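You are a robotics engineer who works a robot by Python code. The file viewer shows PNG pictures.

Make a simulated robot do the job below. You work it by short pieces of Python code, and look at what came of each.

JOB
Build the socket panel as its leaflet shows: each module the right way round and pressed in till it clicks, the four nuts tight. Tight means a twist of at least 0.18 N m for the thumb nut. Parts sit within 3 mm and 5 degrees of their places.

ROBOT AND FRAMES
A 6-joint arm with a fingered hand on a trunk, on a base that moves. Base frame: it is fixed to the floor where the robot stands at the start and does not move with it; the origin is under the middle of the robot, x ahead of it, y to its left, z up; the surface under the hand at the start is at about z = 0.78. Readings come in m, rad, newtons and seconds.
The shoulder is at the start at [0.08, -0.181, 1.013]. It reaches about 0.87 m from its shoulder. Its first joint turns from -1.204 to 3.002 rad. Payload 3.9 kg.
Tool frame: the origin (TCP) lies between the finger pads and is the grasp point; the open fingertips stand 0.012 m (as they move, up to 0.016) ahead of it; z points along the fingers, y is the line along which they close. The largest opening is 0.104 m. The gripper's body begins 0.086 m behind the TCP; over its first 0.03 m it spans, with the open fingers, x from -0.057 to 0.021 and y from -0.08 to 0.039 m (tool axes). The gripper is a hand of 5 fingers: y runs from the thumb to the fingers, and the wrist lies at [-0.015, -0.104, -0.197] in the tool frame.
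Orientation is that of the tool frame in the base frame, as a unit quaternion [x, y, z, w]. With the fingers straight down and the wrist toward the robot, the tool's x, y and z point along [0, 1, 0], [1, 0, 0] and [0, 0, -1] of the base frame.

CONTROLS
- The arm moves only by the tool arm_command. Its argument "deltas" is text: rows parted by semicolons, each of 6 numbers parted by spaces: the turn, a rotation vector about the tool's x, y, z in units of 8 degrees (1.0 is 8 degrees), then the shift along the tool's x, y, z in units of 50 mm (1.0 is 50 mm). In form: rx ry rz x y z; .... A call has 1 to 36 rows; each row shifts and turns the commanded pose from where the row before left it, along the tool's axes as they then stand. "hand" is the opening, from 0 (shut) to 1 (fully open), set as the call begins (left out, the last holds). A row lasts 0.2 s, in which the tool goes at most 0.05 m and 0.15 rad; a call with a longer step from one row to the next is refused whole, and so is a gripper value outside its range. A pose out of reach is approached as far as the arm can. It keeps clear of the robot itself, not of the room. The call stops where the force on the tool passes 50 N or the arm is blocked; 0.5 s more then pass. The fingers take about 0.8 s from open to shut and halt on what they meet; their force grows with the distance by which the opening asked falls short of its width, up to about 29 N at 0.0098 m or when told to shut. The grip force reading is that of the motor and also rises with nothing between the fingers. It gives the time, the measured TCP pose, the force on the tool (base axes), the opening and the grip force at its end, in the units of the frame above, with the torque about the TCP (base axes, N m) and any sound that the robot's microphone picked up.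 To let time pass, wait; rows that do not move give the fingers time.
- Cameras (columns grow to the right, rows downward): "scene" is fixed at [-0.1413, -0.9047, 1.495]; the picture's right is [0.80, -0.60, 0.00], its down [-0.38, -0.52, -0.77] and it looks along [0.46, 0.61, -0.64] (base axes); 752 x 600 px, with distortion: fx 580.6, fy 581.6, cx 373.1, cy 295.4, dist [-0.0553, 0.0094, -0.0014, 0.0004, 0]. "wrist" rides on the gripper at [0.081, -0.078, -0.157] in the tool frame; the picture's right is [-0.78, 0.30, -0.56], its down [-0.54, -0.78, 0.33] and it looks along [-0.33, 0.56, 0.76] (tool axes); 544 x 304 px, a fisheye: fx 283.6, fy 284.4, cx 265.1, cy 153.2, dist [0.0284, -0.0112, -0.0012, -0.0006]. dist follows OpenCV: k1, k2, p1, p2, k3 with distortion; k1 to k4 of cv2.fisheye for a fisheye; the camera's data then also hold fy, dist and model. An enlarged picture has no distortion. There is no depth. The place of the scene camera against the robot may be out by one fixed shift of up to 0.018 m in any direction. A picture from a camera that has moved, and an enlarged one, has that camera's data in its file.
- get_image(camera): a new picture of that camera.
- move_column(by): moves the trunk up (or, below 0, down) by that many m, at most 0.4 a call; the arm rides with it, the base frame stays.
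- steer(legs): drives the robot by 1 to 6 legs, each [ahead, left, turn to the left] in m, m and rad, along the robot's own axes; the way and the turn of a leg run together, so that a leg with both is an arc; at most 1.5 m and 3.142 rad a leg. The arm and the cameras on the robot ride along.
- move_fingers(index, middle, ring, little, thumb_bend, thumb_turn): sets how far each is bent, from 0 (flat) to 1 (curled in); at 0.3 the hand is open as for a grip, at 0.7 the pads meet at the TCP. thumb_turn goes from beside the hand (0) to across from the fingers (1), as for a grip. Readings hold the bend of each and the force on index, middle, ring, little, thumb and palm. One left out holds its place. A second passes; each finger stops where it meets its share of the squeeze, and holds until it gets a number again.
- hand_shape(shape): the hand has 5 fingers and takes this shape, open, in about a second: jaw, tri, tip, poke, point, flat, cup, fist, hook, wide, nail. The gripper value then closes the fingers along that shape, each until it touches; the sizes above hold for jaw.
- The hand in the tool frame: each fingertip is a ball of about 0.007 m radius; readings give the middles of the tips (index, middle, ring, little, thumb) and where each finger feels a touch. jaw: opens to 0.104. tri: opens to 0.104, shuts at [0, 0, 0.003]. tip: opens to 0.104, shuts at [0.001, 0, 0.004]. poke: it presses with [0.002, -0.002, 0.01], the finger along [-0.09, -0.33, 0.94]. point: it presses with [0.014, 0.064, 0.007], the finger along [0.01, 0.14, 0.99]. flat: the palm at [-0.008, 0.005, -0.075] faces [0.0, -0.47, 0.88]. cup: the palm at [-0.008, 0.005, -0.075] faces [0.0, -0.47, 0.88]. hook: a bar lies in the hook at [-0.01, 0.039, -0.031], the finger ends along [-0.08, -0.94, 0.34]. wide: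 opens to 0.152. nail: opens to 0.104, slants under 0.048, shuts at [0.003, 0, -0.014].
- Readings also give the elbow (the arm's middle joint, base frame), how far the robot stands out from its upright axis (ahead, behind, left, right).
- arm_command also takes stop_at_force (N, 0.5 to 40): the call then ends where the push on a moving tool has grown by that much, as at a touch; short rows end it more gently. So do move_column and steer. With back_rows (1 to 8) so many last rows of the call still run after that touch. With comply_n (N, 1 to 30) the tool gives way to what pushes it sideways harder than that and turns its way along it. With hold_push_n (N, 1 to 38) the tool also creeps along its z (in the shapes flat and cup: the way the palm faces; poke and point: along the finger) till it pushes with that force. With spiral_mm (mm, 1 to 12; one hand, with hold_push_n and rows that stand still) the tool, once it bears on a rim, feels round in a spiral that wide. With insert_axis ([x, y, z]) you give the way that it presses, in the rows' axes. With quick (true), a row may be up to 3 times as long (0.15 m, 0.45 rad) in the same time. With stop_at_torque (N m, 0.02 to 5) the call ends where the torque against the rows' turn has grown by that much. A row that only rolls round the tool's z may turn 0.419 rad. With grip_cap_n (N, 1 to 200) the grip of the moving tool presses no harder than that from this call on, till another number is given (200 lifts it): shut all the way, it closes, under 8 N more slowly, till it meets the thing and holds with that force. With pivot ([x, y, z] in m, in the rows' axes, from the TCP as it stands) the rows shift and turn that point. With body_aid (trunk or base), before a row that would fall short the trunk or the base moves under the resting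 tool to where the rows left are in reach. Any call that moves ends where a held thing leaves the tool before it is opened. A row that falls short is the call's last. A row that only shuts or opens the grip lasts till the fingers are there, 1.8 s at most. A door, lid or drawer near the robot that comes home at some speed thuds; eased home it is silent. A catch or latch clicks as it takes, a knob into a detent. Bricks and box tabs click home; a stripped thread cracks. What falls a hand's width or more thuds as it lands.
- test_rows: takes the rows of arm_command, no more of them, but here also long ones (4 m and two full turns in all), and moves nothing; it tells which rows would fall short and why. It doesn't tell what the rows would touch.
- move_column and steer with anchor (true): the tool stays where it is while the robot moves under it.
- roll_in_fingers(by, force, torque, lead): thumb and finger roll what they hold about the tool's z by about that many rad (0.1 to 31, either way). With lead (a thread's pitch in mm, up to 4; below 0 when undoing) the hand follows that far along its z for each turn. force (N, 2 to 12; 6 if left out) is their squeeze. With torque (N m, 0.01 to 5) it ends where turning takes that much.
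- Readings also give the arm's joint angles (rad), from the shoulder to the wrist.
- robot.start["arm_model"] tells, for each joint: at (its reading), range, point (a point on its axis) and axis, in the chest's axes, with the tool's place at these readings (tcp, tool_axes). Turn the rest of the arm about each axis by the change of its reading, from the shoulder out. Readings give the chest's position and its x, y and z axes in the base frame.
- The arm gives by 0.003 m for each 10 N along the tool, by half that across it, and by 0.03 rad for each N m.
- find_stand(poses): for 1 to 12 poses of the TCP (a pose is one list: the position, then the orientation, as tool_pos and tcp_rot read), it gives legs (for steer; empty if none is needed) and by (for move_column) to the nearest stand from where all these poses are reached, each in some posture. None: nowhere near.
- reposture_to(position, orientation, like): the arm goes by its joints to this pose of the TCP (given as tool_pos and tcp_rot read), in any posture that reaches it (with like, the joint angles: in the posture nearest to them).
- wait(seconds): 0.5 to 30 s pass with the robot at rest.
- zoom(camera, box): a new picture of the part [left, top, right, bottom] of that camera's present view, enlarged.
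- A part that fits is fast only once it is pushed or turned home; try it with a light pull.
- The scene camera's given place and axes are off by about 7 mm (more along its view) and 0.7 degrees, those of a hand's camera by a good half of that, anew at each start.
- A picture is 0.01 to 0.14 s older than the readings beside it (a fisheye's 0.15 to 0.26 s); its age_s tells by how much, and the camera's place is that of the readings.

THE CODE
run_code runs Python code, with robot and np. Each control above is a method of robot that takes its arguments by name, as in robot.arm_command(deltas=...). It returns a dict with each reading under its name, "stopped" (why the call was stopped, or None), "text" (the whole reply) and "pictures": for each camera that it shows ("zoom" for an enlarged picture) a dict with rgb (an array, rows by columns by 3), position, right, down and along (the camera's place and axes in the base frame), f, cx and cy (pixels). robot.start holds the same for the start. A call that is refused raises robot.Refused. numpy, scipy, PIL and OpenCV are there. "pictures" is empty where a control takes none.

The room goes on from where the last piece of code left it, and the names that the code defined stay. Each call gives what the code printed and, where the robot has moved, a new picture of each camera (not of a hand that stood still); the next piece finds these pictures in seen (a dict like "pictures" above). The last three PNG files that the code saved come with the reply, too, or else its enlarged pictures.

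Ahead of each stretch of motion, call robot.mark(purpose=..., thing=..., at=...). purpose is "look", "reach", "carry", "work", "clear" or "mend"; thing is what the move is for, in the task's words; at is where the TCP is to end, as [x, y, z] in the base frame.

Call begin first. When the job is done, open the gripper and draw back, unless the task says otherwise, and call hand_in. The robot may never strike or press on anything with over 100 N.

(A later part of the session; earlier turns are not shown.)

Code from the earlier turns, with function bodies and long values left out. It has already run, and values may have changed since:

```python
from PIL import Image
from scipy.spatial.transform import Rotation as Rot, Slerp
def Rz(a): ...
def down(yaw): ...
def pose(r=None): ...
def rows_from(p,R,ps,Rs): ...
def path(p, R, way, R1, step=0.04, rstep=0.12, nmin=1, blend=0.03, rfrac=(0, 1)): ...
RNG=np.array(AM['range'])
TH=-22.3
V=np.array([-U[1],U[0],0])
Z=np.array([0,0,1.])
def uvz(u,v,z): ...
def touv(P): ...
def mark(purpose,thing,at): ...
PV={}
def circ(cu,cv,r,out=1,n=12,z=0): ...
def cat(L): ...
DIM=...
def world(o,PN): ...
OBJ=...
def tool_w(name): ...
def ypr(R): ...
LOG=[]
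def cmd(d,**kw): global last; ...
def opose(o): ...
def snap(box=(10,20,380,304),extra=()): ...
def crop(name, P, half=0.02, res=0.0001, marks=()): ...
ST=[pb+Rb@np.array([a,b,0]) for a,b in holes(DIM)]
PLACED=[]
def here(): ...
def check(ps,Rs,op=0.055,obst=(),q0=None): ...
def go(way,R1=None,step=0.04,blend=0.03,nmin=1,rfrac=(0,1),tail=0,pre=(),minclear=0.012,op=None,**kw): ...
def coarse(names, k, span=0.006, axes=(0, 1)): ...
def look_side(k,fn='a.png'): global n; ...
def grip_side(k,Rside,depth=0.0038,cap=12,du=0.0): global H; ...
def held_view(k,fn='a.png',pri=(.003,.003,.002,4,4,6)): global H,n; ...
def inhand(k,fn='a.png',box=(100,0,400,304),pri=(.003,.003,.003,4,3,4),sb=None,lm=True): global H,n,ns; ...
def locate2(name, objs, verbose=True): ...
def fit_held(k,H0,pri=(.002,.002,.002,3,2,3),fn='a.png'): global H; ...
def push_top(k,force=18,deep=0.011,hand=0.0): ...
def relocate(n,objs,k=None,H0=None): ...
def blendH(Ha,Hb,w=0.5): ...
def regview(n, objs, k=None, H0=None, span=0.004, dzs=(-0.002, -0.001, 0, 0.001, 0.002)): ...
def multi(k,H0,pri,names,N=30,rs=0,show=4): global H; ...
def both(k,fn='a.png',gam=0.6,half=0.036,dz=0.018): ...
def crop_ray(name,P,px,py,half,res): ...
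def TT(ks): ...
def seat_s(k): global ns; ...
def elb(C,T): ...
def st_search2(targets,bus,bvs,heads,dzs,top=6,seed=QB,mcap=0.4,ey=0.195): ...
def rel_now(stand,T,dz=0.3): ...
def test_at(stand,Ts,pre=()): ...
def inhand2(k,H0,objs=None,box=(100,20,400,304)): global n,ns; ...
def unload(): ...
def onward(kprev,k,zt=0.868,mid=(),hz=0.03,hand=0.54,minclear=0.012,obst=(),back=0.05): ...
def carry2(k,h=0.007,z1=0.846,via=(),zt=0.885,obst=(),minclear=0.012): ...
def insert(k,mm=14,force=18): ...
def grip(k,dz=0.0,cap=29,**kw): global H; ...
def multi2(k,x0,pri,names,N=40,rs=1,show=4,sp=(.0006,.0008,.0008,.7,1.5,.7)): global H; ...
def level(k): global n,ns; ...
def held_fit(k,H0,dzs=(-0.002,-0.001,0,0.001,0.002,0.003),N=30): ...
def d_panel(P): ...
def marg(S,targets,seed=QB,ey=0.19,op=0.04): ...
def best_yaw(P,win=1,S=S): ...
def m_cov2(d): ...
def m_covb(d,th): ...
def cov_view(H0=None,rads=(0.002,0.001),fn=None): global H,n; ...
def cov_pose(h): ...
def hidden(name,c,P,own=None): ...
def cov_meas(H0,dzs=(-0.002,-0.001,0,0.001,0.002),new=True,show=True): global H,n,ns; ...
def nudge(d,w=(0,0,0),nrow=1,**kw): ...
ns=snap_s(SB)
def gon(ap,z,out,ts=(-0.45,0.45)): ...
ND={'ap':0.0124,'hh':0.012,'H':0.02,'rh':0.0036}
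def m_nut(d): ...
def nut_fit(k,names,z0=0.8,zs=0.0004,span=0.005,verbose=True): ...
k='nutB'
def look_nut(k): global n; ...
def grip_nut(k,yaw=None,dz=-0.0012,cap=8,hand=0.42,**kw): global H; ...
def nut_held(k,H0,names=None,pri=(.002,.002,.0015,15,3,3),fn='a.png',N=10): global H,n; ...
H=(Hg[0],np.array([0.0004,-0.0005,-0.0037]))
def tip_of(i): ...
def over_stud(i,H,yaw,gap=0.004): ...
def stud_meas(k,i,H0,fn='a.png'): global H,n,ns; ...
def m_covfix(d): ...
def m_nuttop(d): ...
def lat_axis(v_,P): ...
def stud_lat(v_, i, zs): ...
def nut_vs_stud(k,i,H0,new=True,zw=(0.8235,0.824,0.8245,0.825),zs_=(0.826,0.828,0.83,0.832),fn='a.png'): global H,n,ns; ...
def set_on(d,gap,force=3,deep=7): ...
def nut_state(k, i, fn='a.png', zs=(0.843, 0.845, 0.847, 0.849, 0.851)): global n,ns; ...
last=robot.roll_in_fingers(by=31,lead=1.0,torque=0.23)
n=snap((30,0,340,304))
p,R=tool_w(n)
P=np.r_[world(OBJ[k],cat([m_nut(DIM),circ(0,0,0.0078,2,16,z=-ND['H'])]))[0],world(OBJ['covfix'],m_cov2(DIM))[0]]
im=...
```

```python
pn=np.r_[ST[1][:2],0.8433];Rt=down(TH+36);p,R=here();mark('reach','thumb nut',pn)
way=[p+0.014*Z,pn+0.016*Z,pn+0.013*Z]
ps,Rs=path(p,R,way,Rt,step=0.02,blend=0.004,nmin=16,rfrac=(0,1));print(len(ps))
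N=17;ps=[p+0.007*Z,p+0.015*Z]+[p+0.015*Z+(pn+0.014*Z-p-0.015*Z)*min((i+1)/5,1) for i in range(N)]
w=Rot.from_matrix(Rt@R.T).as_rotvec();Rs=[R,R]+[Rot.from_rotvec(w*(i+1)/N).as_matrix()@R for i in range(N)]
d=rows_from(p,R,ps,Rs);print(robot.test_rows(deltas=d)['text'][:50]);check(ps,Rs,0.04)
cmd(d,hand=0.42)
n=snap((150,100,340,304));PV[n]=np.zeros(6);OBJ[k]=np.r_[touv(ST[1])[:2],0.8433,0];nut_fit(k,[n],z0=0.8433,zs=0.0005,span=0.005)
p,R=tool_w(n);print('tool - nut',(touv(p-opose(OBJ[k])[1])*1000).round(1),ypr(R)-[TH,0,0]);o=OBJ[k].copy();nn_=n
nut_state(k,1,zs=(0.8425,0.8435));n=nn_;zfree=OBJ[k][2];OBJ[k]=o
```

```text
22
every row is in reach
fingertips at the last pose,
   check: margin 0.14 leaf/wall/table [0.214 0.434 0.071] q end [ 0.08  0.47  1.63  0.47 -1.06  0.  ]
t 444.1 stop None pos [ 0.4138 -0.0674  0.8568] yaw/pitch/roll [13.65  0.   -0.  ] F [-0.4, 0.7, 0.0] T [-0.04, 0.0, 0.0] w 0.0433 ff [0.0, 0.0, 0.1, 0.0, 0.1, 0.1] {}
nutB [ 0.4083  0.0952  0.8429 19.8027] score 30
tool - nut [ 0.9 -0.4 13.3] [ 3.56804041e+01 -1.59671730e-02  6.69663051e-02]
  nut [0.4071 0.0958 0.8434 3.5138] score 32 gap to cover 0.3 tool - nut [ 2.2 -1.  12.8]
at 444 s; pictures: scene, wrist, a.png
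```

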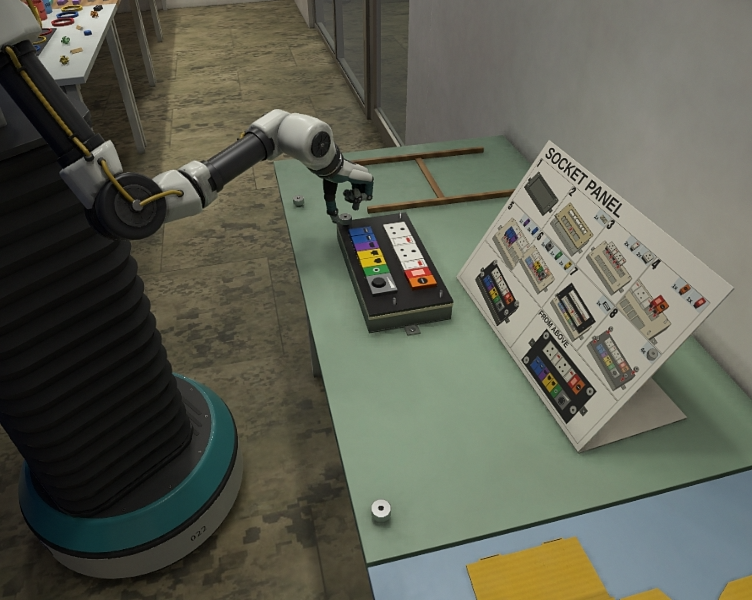

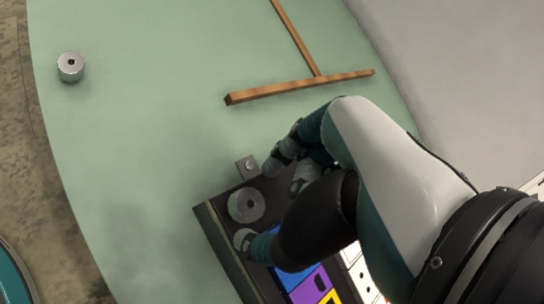

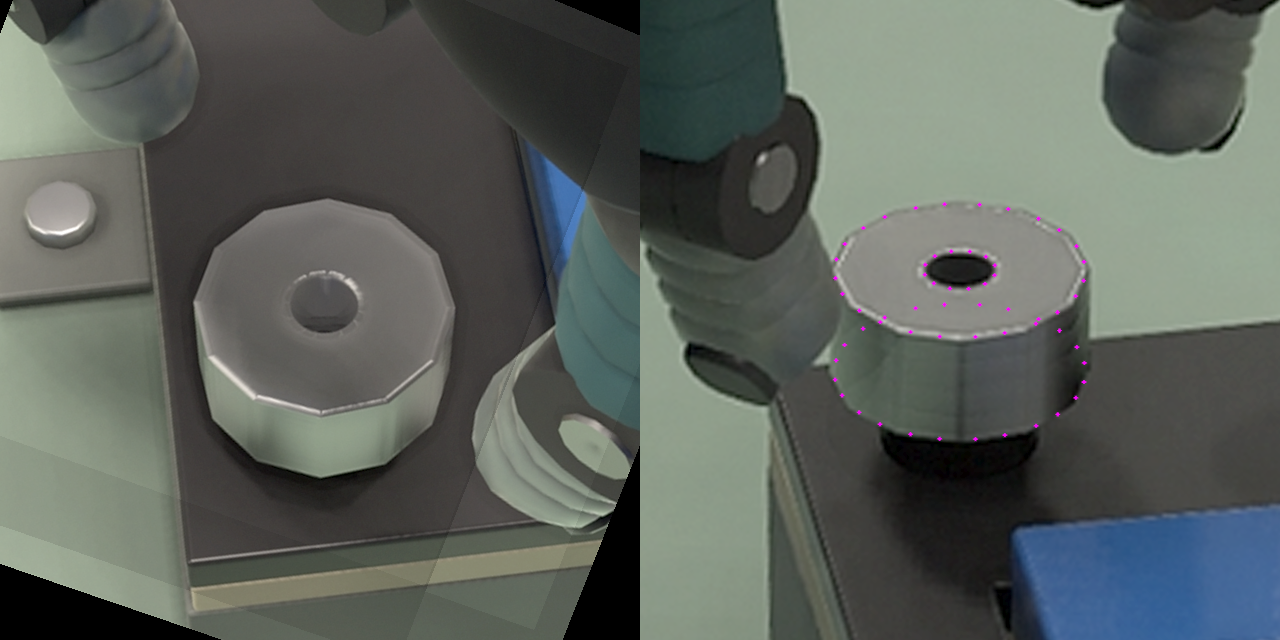

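```python
p,R=here();po=opose(OBJ[k])[1];pg_=np.r_[po[:2],p[2]-0.0133-0.0012]+0.0006*R[:,1]
go(pg_,R,step=0.008,nmin=2,stop_at_force=5)
mark('work','thumb nut',pg_)
last=robot.roll_in_fingers(by=6,lead=1.0,force=8);LOG.append(last);print(last['text'],last['stopped'])
nut_state(k,1,zs=(0.8425,0.8435))
```

```text
check: margin 0.85 leaf/wall/table [0.212 0.47  0.063] q end [ 0.09  0.45  1.58  0.46 -1.02 -0.02]
t 445.1 stop None pos [ 0.4135 -0.0655  0.8425] yaw/pitch/roll [13.65 -0.07  0.09] F [-0.5, 0.0, 0.0] T [-0.01, 0.02, -0.01] w 0.0433 ff [0.1, 0.0, 0.0, 0.0, 0.0, 0.1] {}
   err uvz mm [-1.4  0.8  0.8] ang [ 0.02 -0.06  0.27]
time_s: 484.9
tool_pos: [0.3863, -0.0673, 0.8436]
tcp_rot: [0.898, -0.439, -0.01, 0.001]
wrist_force: [-0.7, -0.7, 0.5]
mean force: [-2.14, 1.6, 0.25]
torque: [-0.04, 0.01, -0.04]
width: 0.0
finger_force: 8.0
shape: tip
bend: [0.69, 0.93, 0.95, 0.96, 0.7, 1.0]
finger forces: [0.0, 0.0, 0.0, 0.0, 0.1, 0.0]
fingertips: [[0.0025, 0.0041, 0.0035], [-0.0089, -0.004, -0.0467], [-0.0249, -0.0063, -0.0552], [-0.0363, -0.0083, -0.0616], [-0.0021, -0.0078, 0.0038]]
joint angles: [0.716, 0.129, 0.0, 0.682, -0.244, -1.965, 2.548]
elbow: [0.161, 0.0361, 1.1027]
trunk travel left (down, up): [-0.434, 0.024]
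robot x, y, heading: [-0.1283, 0.2059, 0.213]
stands out: [0.591, 0.312, 0.284, 0.413]
chest position: [-0.156, 0.1951, 1.3304]
chest axes: [[0.9774, 0.2114, -0.0035], [-0.2114, 0.9774, 0.0026], [0.0039, -0.0018, 1.0]]
fingers rolled: 4.503
strokes: 5
stopped: the grip shut on nothing the grip shut on nothing
  nut [ 0.4071  0.0958  0.843  21.3732] score 35 gap to cover -0.1 tool - nut [-23.8 -13.3  -0.3]
at 485 s; pictures: scene, wrist, a.png
```

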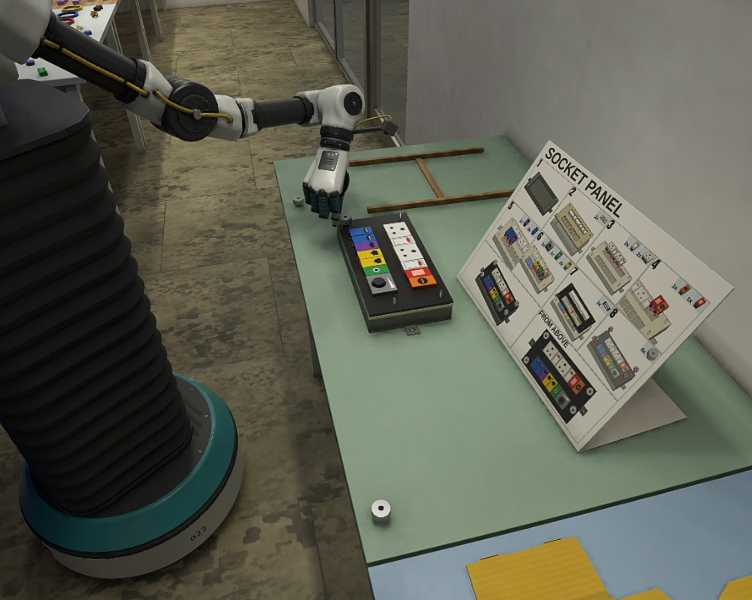

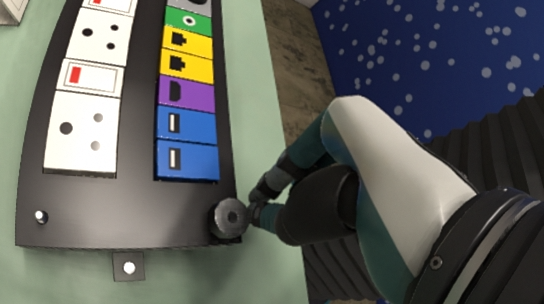

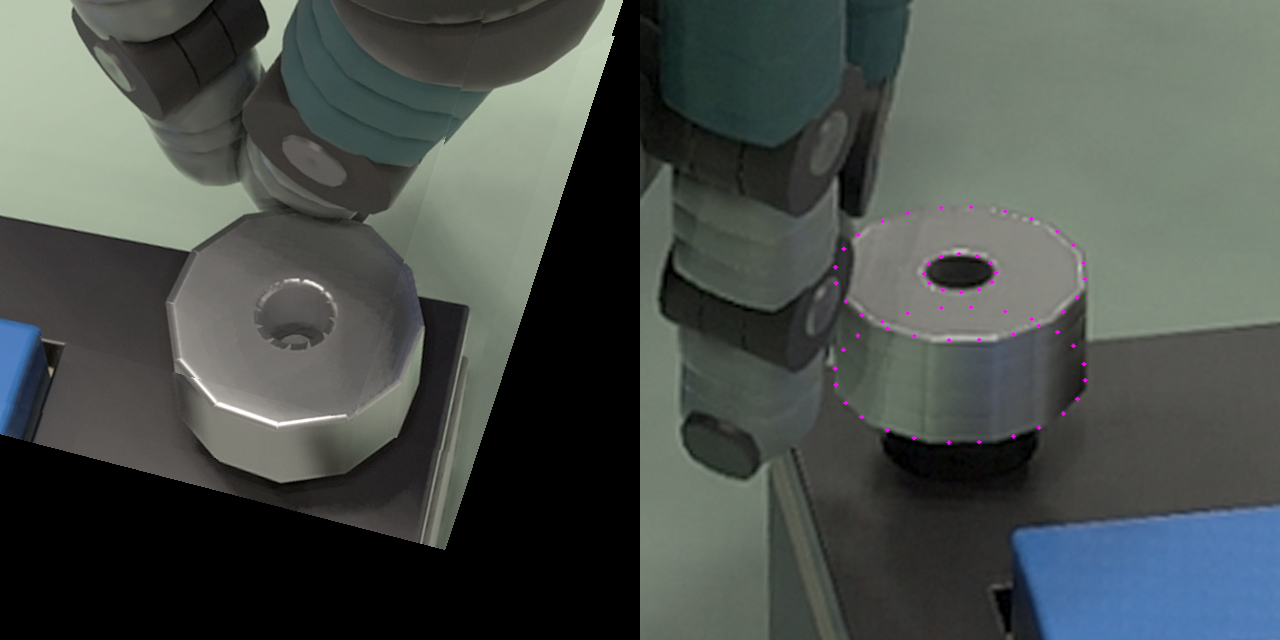

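```python
pn=np.r_[ST[1][:2],0.843];Rt=down(TH+21.4);p,R=pose();mark('mend','thumb nut',pn)
w=Rot.from_matrix(Rt@R.T).as_rotvec();print(np.degrees(w));N=19;Rs=[Rot.from_rotvec(w*(i+1)/N).as_matrix()@R for i in range(N)]
pe=pn+0.016*Z;p1=p+0.017*Z;ps=[p+0.004*Z,p+0.010*Z,p1]+[p1+(pe-p1)*min((i+1)/8,1) for i in range(N-3)]
d=rows_from(p,R,ps,Rs);print(robot.test_rows(deltas=d)['text'][:150]);check(ps,Rs,0.04)
cmd('; '.join(d.split('; ')[:3]));cmd('; '.join(d.split('; ')[3:]),hand=0.42)
def over_nut(k,i,z0):
    global n
    nut_state(k,i,zs=(z0-0.0005,z0+0.0005));os_=OBJ[k].copy();PV[n]=np.zeros(6)
    nut_fit(k,[n],z0=os_[2],zs=0.0005,span=0.004);p,R=tool_w(n);d=touv(p-opose(OBJ[k])[1])*1000;print('  tool - nut',d.round(1),(ypr(R)-[TH,0,0]).round(1),'nut yaw (scene)',os_[3].round(1));return d,os_
d,os_=over_nut(k,1,0.843)
```

```text
[  1.15735024  -0.9621961  141.19871976]
every row is in reach
fingertips at the last pose, as now bent (base frame): [[0.415, -0.063, 0.857], [0.41, -0.074, 0.911], [0.405, -0.09, 0.919], [0
   check: margin 0.05 leaf/wall/table [0.215 0.427 0.069] q end [ 0.08  0.39  1.65  0.22 -1.1   0.29]
t 486.9 stop None pos [ 0.3851 -0.0663  0.8615] yaw/pitch/roll [-1.1991e+02  1.2000e+00 -4.0000e-02] F [-0.5, -0.8, 0.0] T [-0.01, 0.03, 0.0] w 0.0 ff [0.1, 0.1, 0.0, 0.0, 0.0, 0.1] {}
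t 490.6 stop None pos [ 0.4122 -0.0649  0.8607] yaw/pitch/roll [-0.97 -0.08 -0.08] F [-0.3, -0.1, 0.3] T [0.01, 0.01, 0.02] w 0.0443 ff [0.0, 0.0, 0.0, 0.1, 0.0, 0.1] {}
  nut [ 0.4071  0.0958  0.8434 20.7331] score 32 gap to cover 0.3 tool - nut [ 1.7  0.2 16.9]
nutB [ 0.4093  0.0955  0.8432 19.6317] score 32
  tool - nut [-0.4  0.4 17.1] [21.3 -0.1 -0.1] nut yaw (scene) 20.7
at 491 s; pictures: scene, wrist, a.png
```

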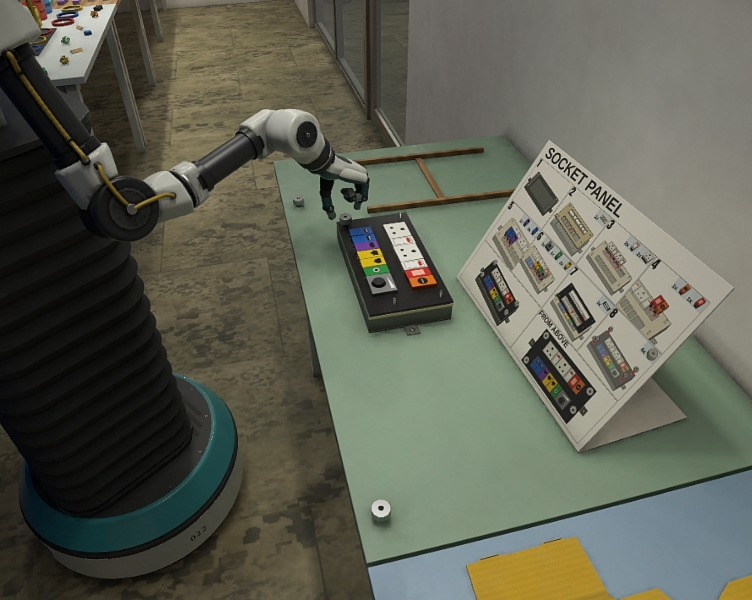

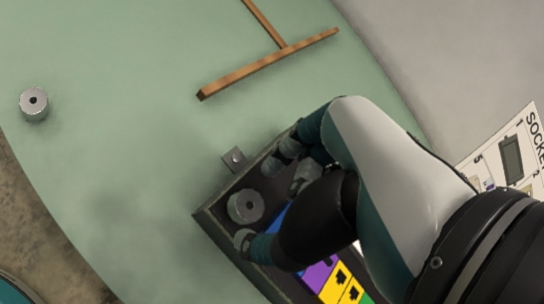

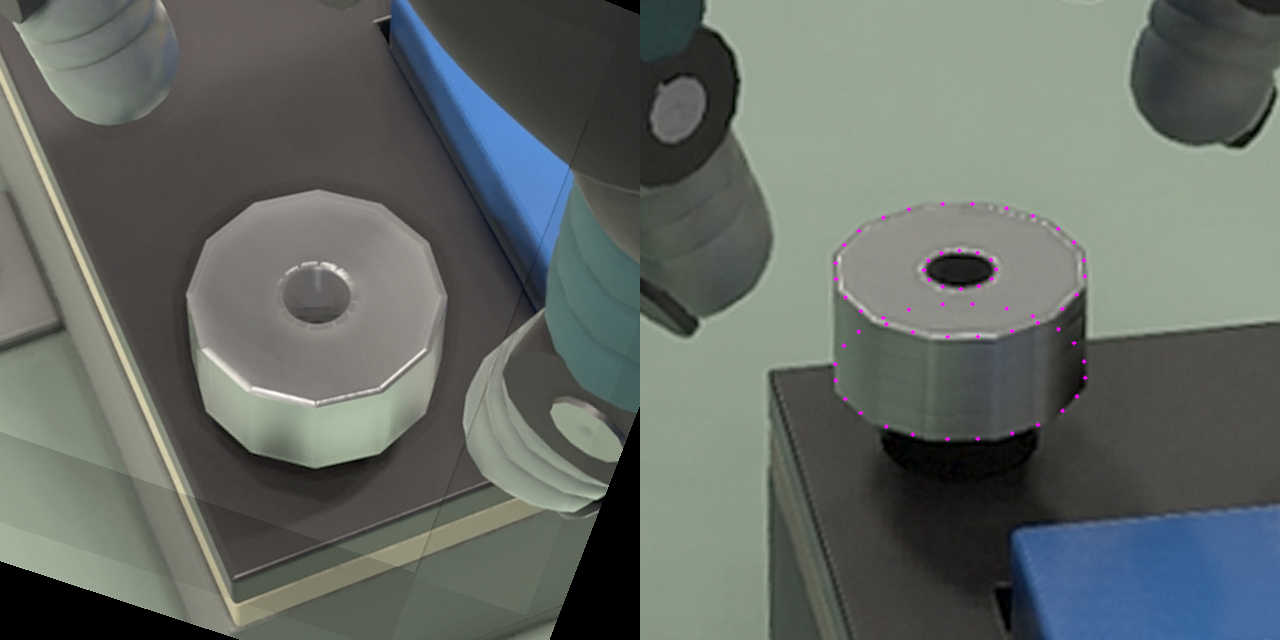

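```python
def take_nut(d,dz=-1.6,cap=29):
    p,R=pose();c_=-uvz(d[0],d[1],0)*1e-3+0.0006*R[:,1];tot=(d[2]-dz)*1e-3
    ps=[p+c_-Z*tot*f_ for f_ in(0.4,0.8,1.0)];cmd(rows_from(p,R,ps,[R]*3),stop_at_force=5)
    cmd('0 0 0 0 0 0',hand=0.0,grip_cap_n=cap);print(last['fingertips'][0],last['fingertips'][4])
def twist(deg,step=2.0,tq=0.22,**kw):
    y0=ypr(pose()[1])[0];N=int(round(deg/step));cmd('; '.join(['0 0 %.5f 0 0 0'%(step/8)]*N),stop_at_torque=tq,**kw)
    print('  turned %.1f'%(y0-ypr(pose()[1])[0]),'torque',last['torque'],last['fingertips'][0],last['fingertips'][4],last.get('heard'))
mark('work','thumb nut',pn)
take_nut(d)
nut_state(k,1,zs=(0.843,),fn='b.png')
twist(20)
nut_state(k,1,zs=(0.843,))
```

```text
t 491.8 stop None pos [ 0.414  -0.0657  0.8416] yaw/pitch/roll [-0.97 -0.08  0.08] F [0.5, -0.1, 0.3] T [0.02, 0.0, 0.0] w 0.0443 ff [0.1, 0.0, 0.0, 0.0, 0.0, 0.0] {}
t 493.6 stop None pos [ 0.4143 -0.0632  0.8405] yaw/pitch/roll [-0.97 -0.08  0.08] F [0.2, 3.9, -0.3] T [0.03, -0.01, -0.01] w 0.0181 ff [24.2, 0.1, 0.0, 0.0, 24.4, 0.0] {}
  >> ['mean force: [-0.09, 0.91, 0.01]', 'touch: [[-0.0013, 0.0107, 0.0021], -, -, -, [-0.0002, -0.0131, 0.0021]]']
[0.0003, 0.0148, 0.0028] [0.002, -0.0168, 0.0023]
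  nut [ 0.4071  0.0957  0.8432 20.2675] score 29 gap to cover 0.1 tool - nut [ 1.1  4.  -3.9]
t 496.5 stop None pos [ 0.4146 -0.0617  0.8409] yaw/pitch/roll [-20.52  -0.41   0.42] F [2.5, 9.3, 0.7] T [0.03, -0.02, 0.2] w 0.0162 ff [30.0, 0.0, 0.1, 0.0, 26.0, 0.0] {}
  >> ['touch: [[0.0, 0.011, 0.0036], -, -, -, [-0.0029, -0.012, 0.0018]]']
  turned 19.5 torque [0.03, -0.02, 0.2] [0.0017, 0.0128, 0.0031] [-0.0021, -0.0177, 0.0009] None
  nut [ 0.4071  0.0957  0.8431 18.2778] score 29 gap to cover 0.0 tool - nut [ 1.6  5.4 -3. ]
at 497 s; pictures: scene, wrist, b.png, a.png
```

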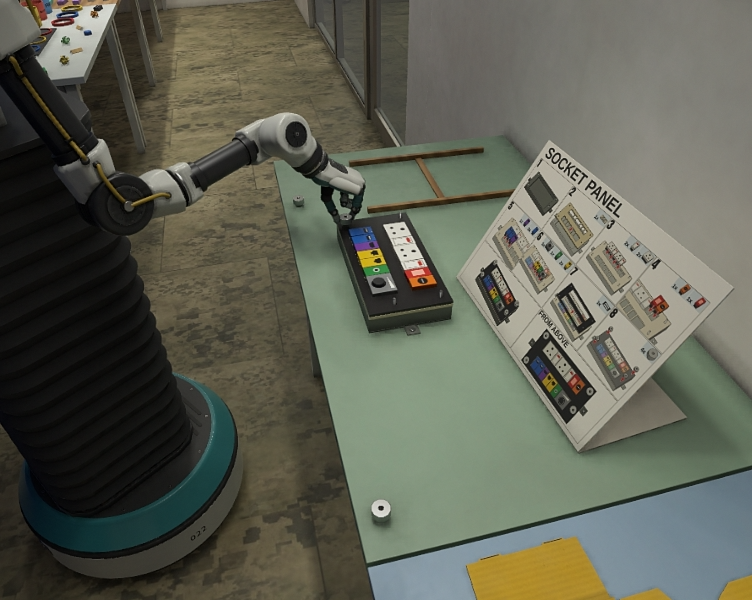

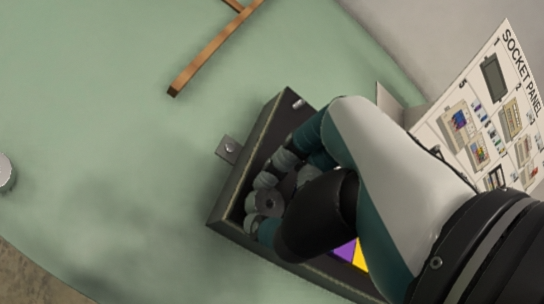

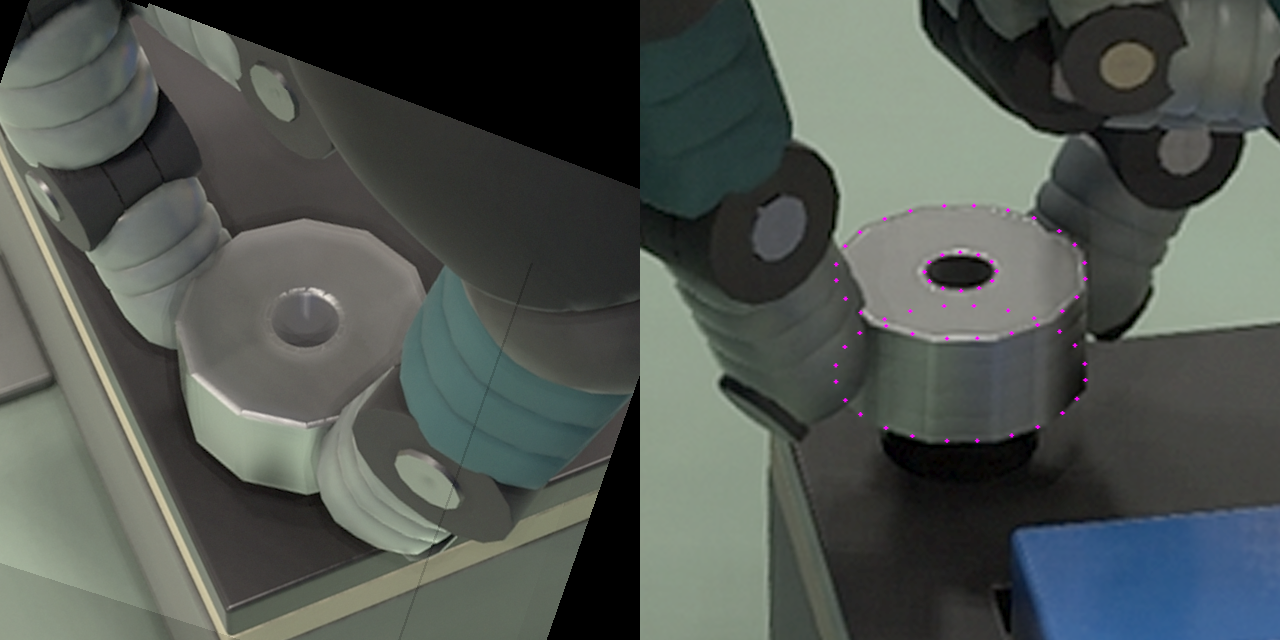

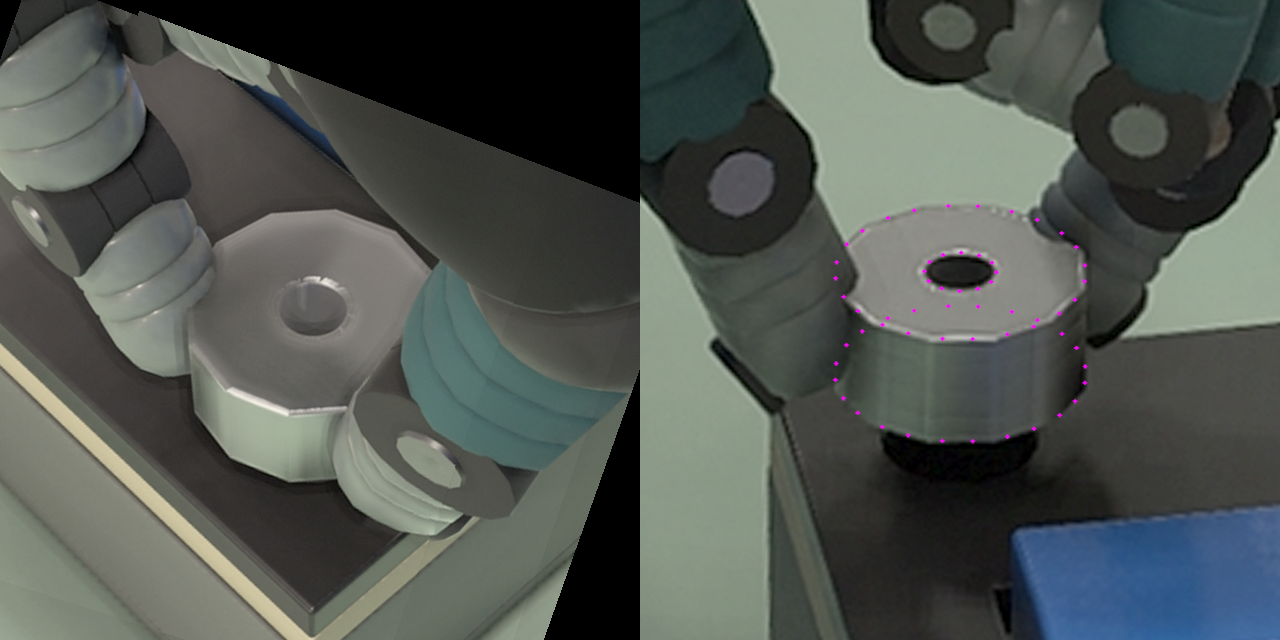

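```python
def axis_torque(i):
    p,R=pose();r=ST[i]-p;F=np.array(last.get('mean force',last['wrist_force']));return last['torque'][2]-(r[0]*F[1]-r[1]*F[0])
def twist2(deg,shift,tq,step=2.0):
    p,R=pose();y0=ypr(R)[0];N=int(round(deg/step));ps=[p+shift*min((j+1)/max(N*0.6,1),1) for j in range(N)];Rs=[Rz(-step*(j+1))@R for j in range(N)]
    cmd(rows_from(p,R,ps,Rs),stop_at_torque=tq);print('  turned %.1f'%(y0-ypr(pose()[1])[0]),'torque',last['torque'],last['fingertips'][0],last['fingertips'][4],last.get('heard'))
twist2(10,np.array([-0.0006,-0.0025,0]),0.08)
print('about the stud',round(axis_torque(1),3))
nut_state(k,1,zs=(0.843,))
```

```text
t 497.9 stop stopped in row 3: the torque grew by the amount asked; the commanded pose is now the measured one pos [ 0.4155 -0.0605  0.8409] yaw/pitch/roll [-24.49  -0.56   1.04] F [0.2, 5.3, -0.3] T [-0.02, 0.02, 0.23] w 0.0161 ff [27.8, 0.0, 0.1, 0.0, 26.1, 0.0] {}
  >> ['touch: [[-0.0001, 0.0102, 0.0024], -, -, -, [-0.0012, -0.0117, 0.002]]', 'stopped in row 3: the torque grew by the amount asked; the commanded pose is now the measured one']
  turned 4.0 torque [-0.02, 0.02, 0.23] [0.0017, 0.0128, 0.0031] [-0.0008, -0.0175, 0.0023] None
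about the stud 0.242
  nut [ 0.4071  0.0957  0.8431 19.8281] score 32 gap to cover 0.0 tool - nut [ 2.6  5.8 -3.2]
at 498 s; pictures: scene, wrist, a.png
```

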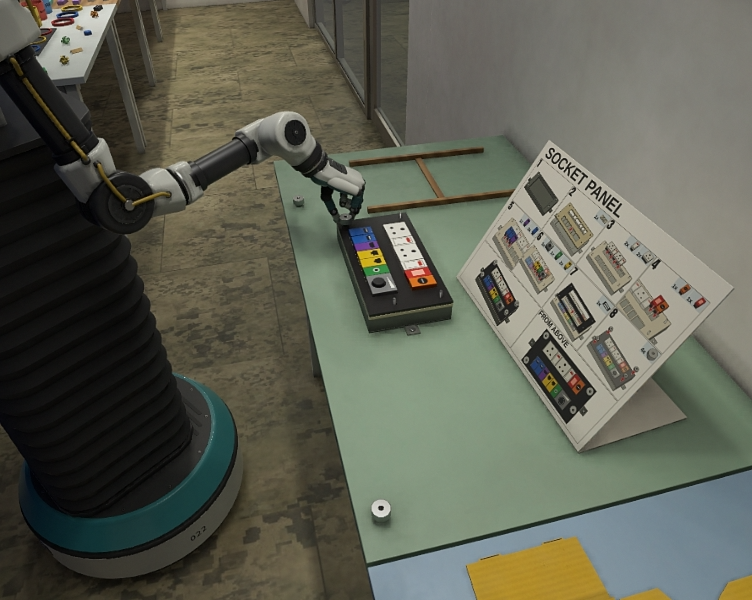

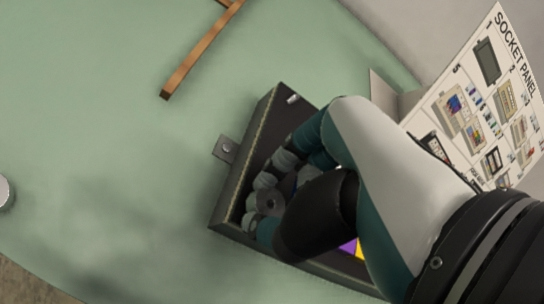

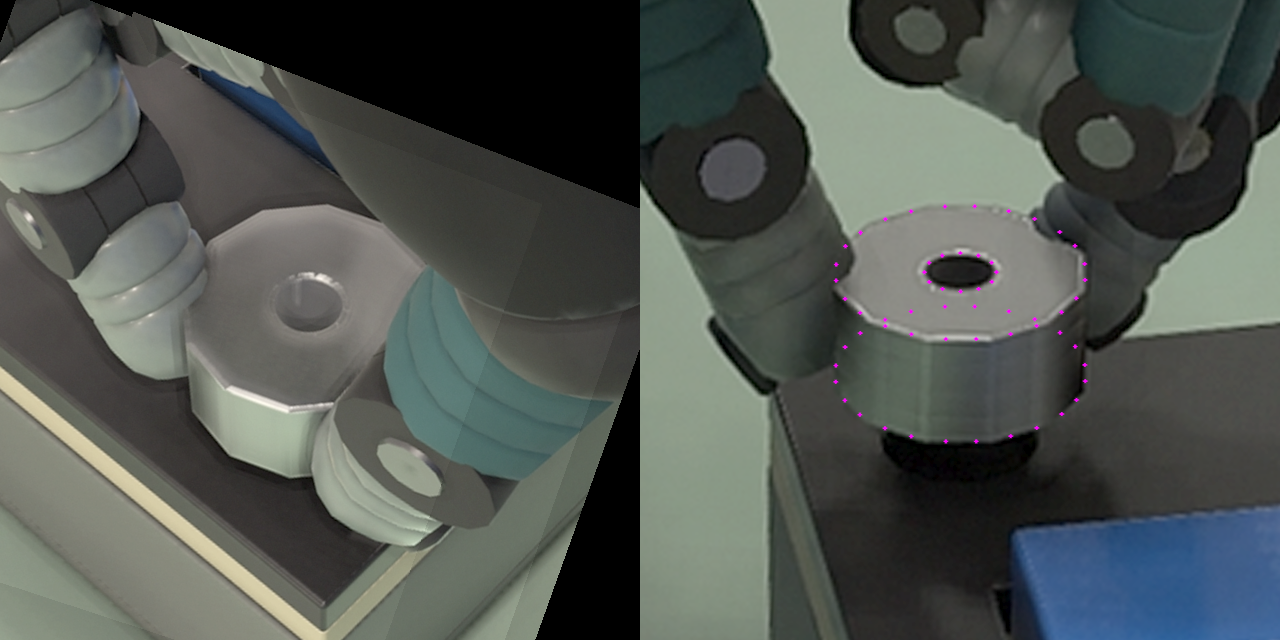

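```python
TIGHT={'nutB':(1,0.28)}
def let_nut(hand=0.42):
    p,R=pose();mark('clear','thumb nut',p+0.02*Z)
    cmd('; '.join('0 0 0 %.5f %.5f %.5f'%tuple(R.T@Z*r/0.05) for r in (0,0.001,0.008,0.014)),hand=hand,grip_cap_n=8)
let_nut()
k='nutA';pn=opose(OBJ[k])[1];Rn=down(TH+87.7);mark('reach','thumb nut',pn);p,R=pose()
go([p+0.004*Z+0.02*V,uvz(0.36,0.2,0.86),pn+0.024*Z],Rn,step=0.016,blend=0.02,rfrac=(0,0.85))
look_nut(k)
```

```text
t 501.6 stop None pos [ 0.4143 -0.0627  0.8626] yaw/pitch/roll [-25.06  -0.84   0.81] F [0.0, -0.3, 0.5] T [0.01, -0.01, 0.05] w 0.0449 ff [0.1, 0.0, 0.1, 0.1, 0.1, 0.1] {}
   check: margin 0.53 leaf/wall/table [0.226 0.48  0.045] q end [ 0.35  0.12  1.37  0.65 -1.35 -0.97]
t 505.7 stop None pos [0.4088 0.1238 0.824 ] yaw/pitch/roll [ 6.563e+01  2.500e-01 -6.000e-02] F [0.1, 0.4, 0.0] T [0.03, 0.01, 0.01] w 0.0449 ff [0.0, 0.1, 0.0, 0.1, 0.0, 0.0] {}
   err uvz mm [-0.4  2.1  0. ] ang [-0.06  0.25  0.23]
nutA [ 0.3304  0.2685  0.7988 -2.8732] score 34
  moved [-1.2  0.9 -1.2 -0.6]
  tool - nut [ 0.3  0.8 22.7] [87.8  0.3  0.1] [-0.0001, 0.0286, 0.0042] [0.0003, -0.029, 0.0027]
at 506 s; pictures: scene, wrist, a.png
```

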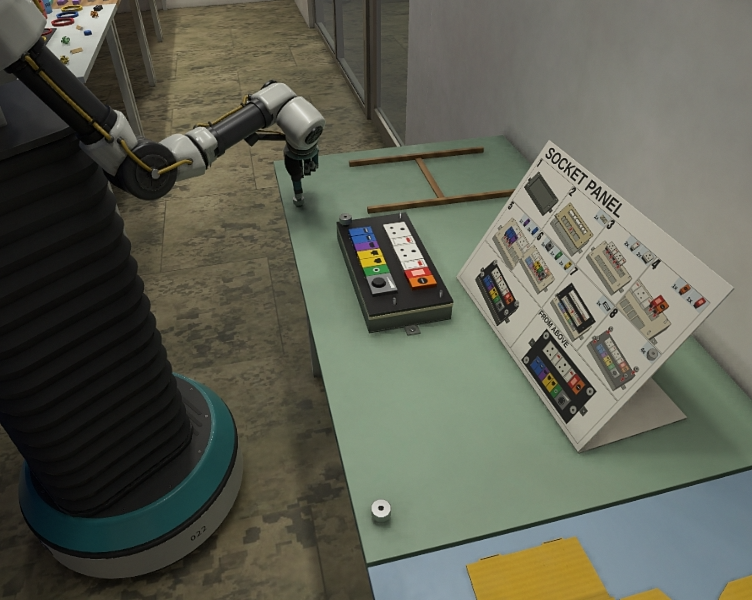

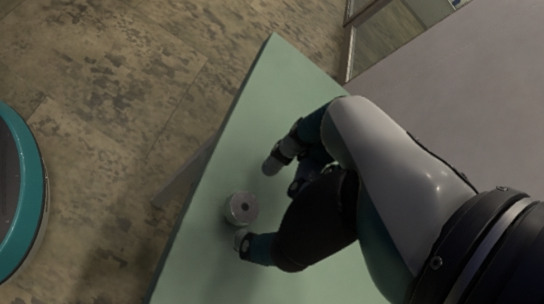

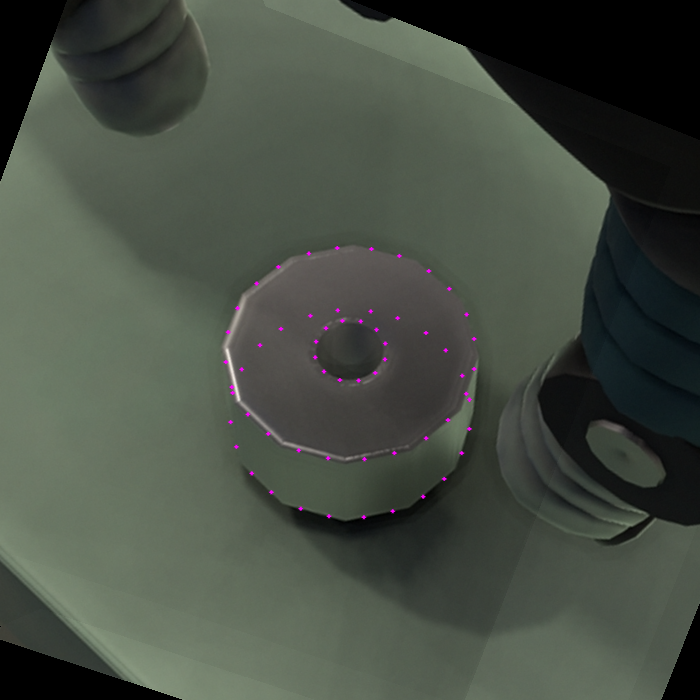

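```python
import inspect
mark('reach','thumb nut',opose(OBJ[k])[1])
grip_nut(k,dz=0.0005);Hg=H
print(H[1])
```

```text
check: margin 0.52 leaf/wall/table [0.345 0.551 0.02 ] q end [ 0.36  0.11  1.29  0.64 -1.28 -1.01]
t 507.0 stop None pos [0.4068 0.1232 0.8025] yaw/pitch/roll [64.93  0.16 -0.2 ] F [0.1, -0.1, -0.1] T [-0.01, -0.03, 0.02] w 0.0449 ff [0.0, 0.0, 0.1, 0.0, 0.1, 0.0] {}
   err uvz mm [-0.8 -0.9  3.2] ang [-0.2   0.16  0.1 ]
[-0.0001, 0.0286, 0.0042] [0.0003, -0.029, 0.0027]
t 509.1 stop None pos [0.4069 0.123  0.8023] yaw/pitch/roll [ 6.493e+01  5.000e-02 -2.200e-01] F [-0.1, 0.2, -1.1] T [0.02, 0.02, -0.06] w 0.0198 ff [7.4, 0.0, 0.0, 0.0, 7.5, 0.1] {}
  >> ['mean force: [0.0, -0.05, 0.01]', 'touch: [[0.0, 0.0123, 0.0043], -, -, -, [0.0007, -0.0135, 0.0028]]']
[-0.0006, 0.0155, 0.0037] [-0.0002, -0.0178, 0.0025]
[ 2.43750643e-17 -8.00000000e-04  5.00000000e-04]
at 509 s; pictures: scene, wrist
```

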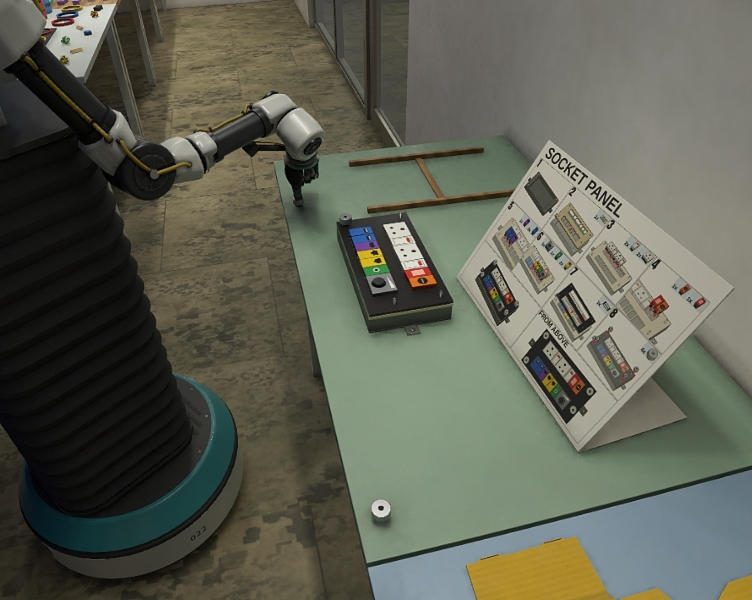

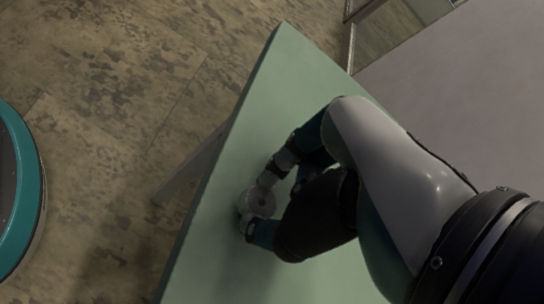

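```python
H0=(Hg[0],np.array([0.0003,-0.0011,0.0023]))
nut_held(k,H0,N=6)
print(last['text'])
```

```text
held [19, 19, 19, 19] [ 0.3307  0.2673  0.8007 -3.8877 -0.0343  3.5204] H [-0.7 -1.6  0.2] axis in tool [3.6 0.2]
time_s: 509.1
tool_pos: [0.4069, 0.123, 0.8023]
tcp_rot: [0.217, 0.976, -0.002, 0.0]
wrist_force: [-0.1, 0.2, -1.1]
mean force: [0.0, -0.05, 0.01]
torque: [0.02, 0.02, -0.06]
width: 0.0198
finger_force: 8.1
shape: tip
bend: [0.62, 0.97, 1.0, 1.0, 0.62, 1.0]
finger forces: [7.4, 0.0, 0.0, 0.0, 7.5, 0.1]
fingertips: [[-0.0006, 0.0155, 0.0037], [-0.0082, -0.0031, -0.0542], [-0.0247, -0.0064, -0.0618], [-0.0357, -0.0079, -0.0681], [-0.0002, -0.0178, 0.0025]]
touch: [[0.0, 0.0123, 0.0043], -, -, -, [0.0007, -0.0135, 0.0028]]
joint angles: [0.349, 0.112, 0.0, 1.319, 0.634, -1.295, -1.0]
elbow: [0.0612, 0.0236, 1.0333]
joints allow a turn about the tool's z of: [1.222, -0.873]
trunk travel left (down, up): [-0.434, 0.024]
robot x, y, heading: [-0.1284, 0.2059, 0.213]
stands out: [0.572, 0.312, 0.284, 0.337]
chest position: [-0.1578, 0.1955, 1.3312]
chest axes: [[0.9774, 0.2114, -0.003], [-0.2113, 0.9774, 0.0023], [0.0034, -0.0016, 1.0]]
at 509 s; pictures: a.png
```

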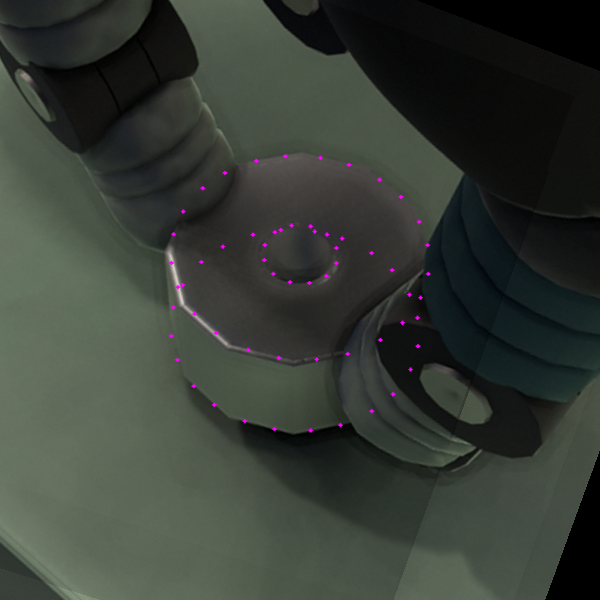

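```python
H=(Hg[0],np.array([0.0,-0.0012,0.001]))
pt,Rt=over_stud(0,H,33);p,R=pose();print(touv(pt))
mark('carry','thumb nut',pt-0.012*Z)
go([p+0.03*Z,np.r_[(p*0.7+pt*0.3)[:2],0.866],np.r_[pt[:2],0.872],pt],Rt,step=0.025,blend=0.02,rfrac=(0.15,0.85),pre=(0.004*Z,0.012*Z))
d,zt=nut_vs_stud(k,0,H)
```

```text
[0.52425311 0.09543725 0.8604    ]
   check: margin 0.52 leaf/wall/table [0.151 0.355 0.026] q end [ 0.52  0.44  1.03  0.52 -0.96 -0.24]
t 513.4 stop None pos [ 0.5222 -0.1114  0.8604] yaw/pitch/roll [10.55  0.12 -0.5 ] F [0.2, 0.8, -0.6] T [0.04, 0.02, 0.01] w 0.0198 ff [7.4, 0.1, 0.1, 0.0, 7.5, 0.0] {}
  >> ['touch: [[0.0008, 0.0118, 0.0037], -, -, -, [0.0016, -0.0131, 0.0029]]']
   err uvz mm [ 1.2 -0.4  0. ] ang [-0.5   0.12 -0.15]
    w189 score 17 stud side -0.45 nut - stud -0.14 axis [-0.22 -0.98]
    s190 score 19 stud side -0.05 nut - stud 2.75 axis [ 0.96 -0.29]
  nut - stud (u,v) [ 2.73 -0.46] nut bottom above stud tip 4.4 top z 0.8598
at 513 s; pictures: scene, wrist, a.png
```

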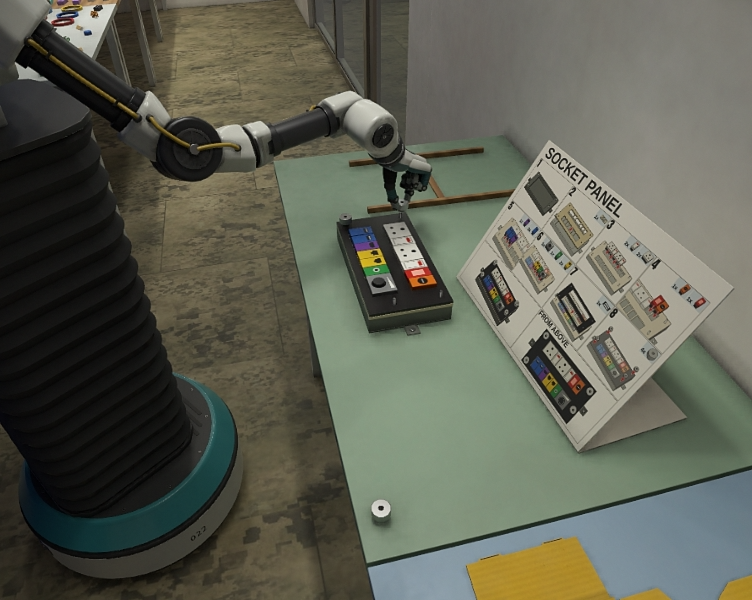

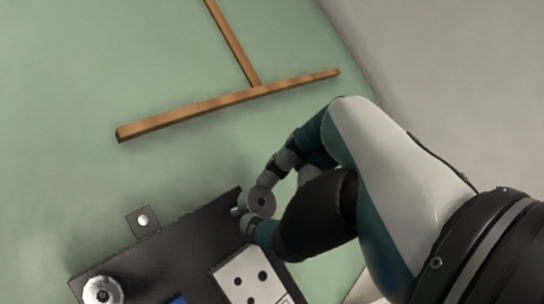

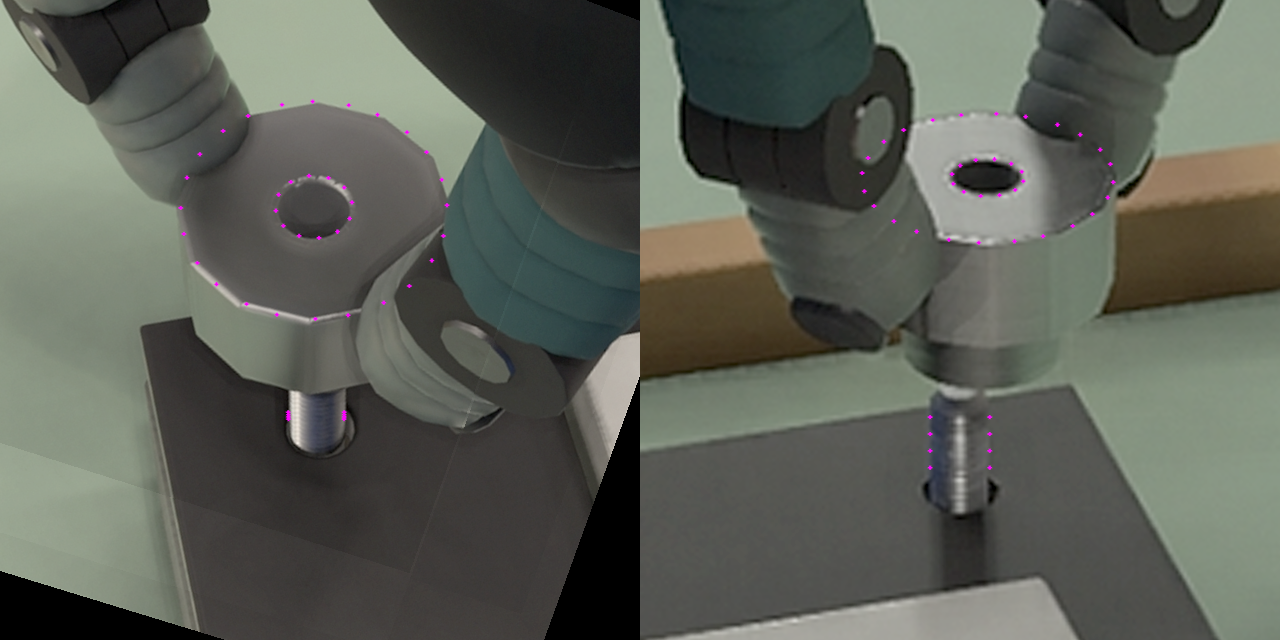

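```python
set_on(d,4.4,force=3,deep=11)
nut_state(k,0,zs=(0.847,0.849,0.851,0.855))
print(last['text'])
```

```text
t 516.0 stop stopped in row 10: the force on the tool changed by as much as was asked; the commanded pose now lies on the row's line, as far along as the tool got pos [ 0.52   -0.1103  0.8498] yaw/pitch/roll [10.55  0.13 -0.34] F [1.7, 0.9, -1.0] T [0.02, 0.0, -0.03] w 0.0197 ff [8.3, 0.1, 0.0, 0.0, 6.8, 0.0] {}
  >> ['touch: [[-0.0001, 0.0121, 0.0035], -, -, -, [-0.0001, -0.0119, 0.0035]]', "stopped in row 10: the force on the tool changed by as much as was asked; the commanded pose now lies on the row's line, as far along as the tool got"]
  sank 10.6
  nut [0.5232 0.0948 0.8473 2.236 ] score 26 gap to cover 4.2 tool - nut [0.1 0.8 1.7]
time_s: 516.0
tool_pos: [0.52, -0.1103, 0.8498]
tcp_rot: [0.639, 0.769, -0.003, 0.001]
wrist_force: [1.7, 0.9, -1.0]
torque: [0.02, 0.0, -0.03]
width: 0.0197
finger_force: 7.7
shape: tip
bend: [0.62, 1.0, 1.0, 1.0, 0.62, 1.0]
finger forces: [8.3, 0.1, 0.0, 0.0, 6.8, 0.0]
fingertips: [[-0.0006, 0.0155, 0.0037], [-0.0086, -0.0019, -0.0594], [-0.0254, -0.0037, -0.0654], [-0.0371, -0.0045, -0.0694], [-0.0002, -0.0178, 0.0025]]
touch: [[-0.0001, 0.0121, 0.0035], -, -, -, [-0.0001, -0.0119, 0.0035]]
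joint angles: [0.501, 0.429, 0.0, 1.047, 0.501, -0.953, -0.223]
elbow: [0.1144, -0.0683, 1.0813]
joints allow a turn about the tool's z of: [1.571, -0.524]
trunk travel left (down, up): [-0.434, 0.024]
robot x, y, heading: [-0.1284, 0.2059, 0.213]
stands out: [0.612, 0.312, 0.284, 0.508]
chest position: [-0.1562, 0.1945, 1.331]
chest axes: [[0.9774, 0.2115, -0.0036], [-0.2115, 0.9774, 0.0034], [0.0042, -0.0025, 1.0]]
stopped in row 10: the force on the tool changed by as much as was asked; the commanded pose now lies on the row's line, as far along as the tool got
at 516 s; pictures: scene, wrist, a.png
```

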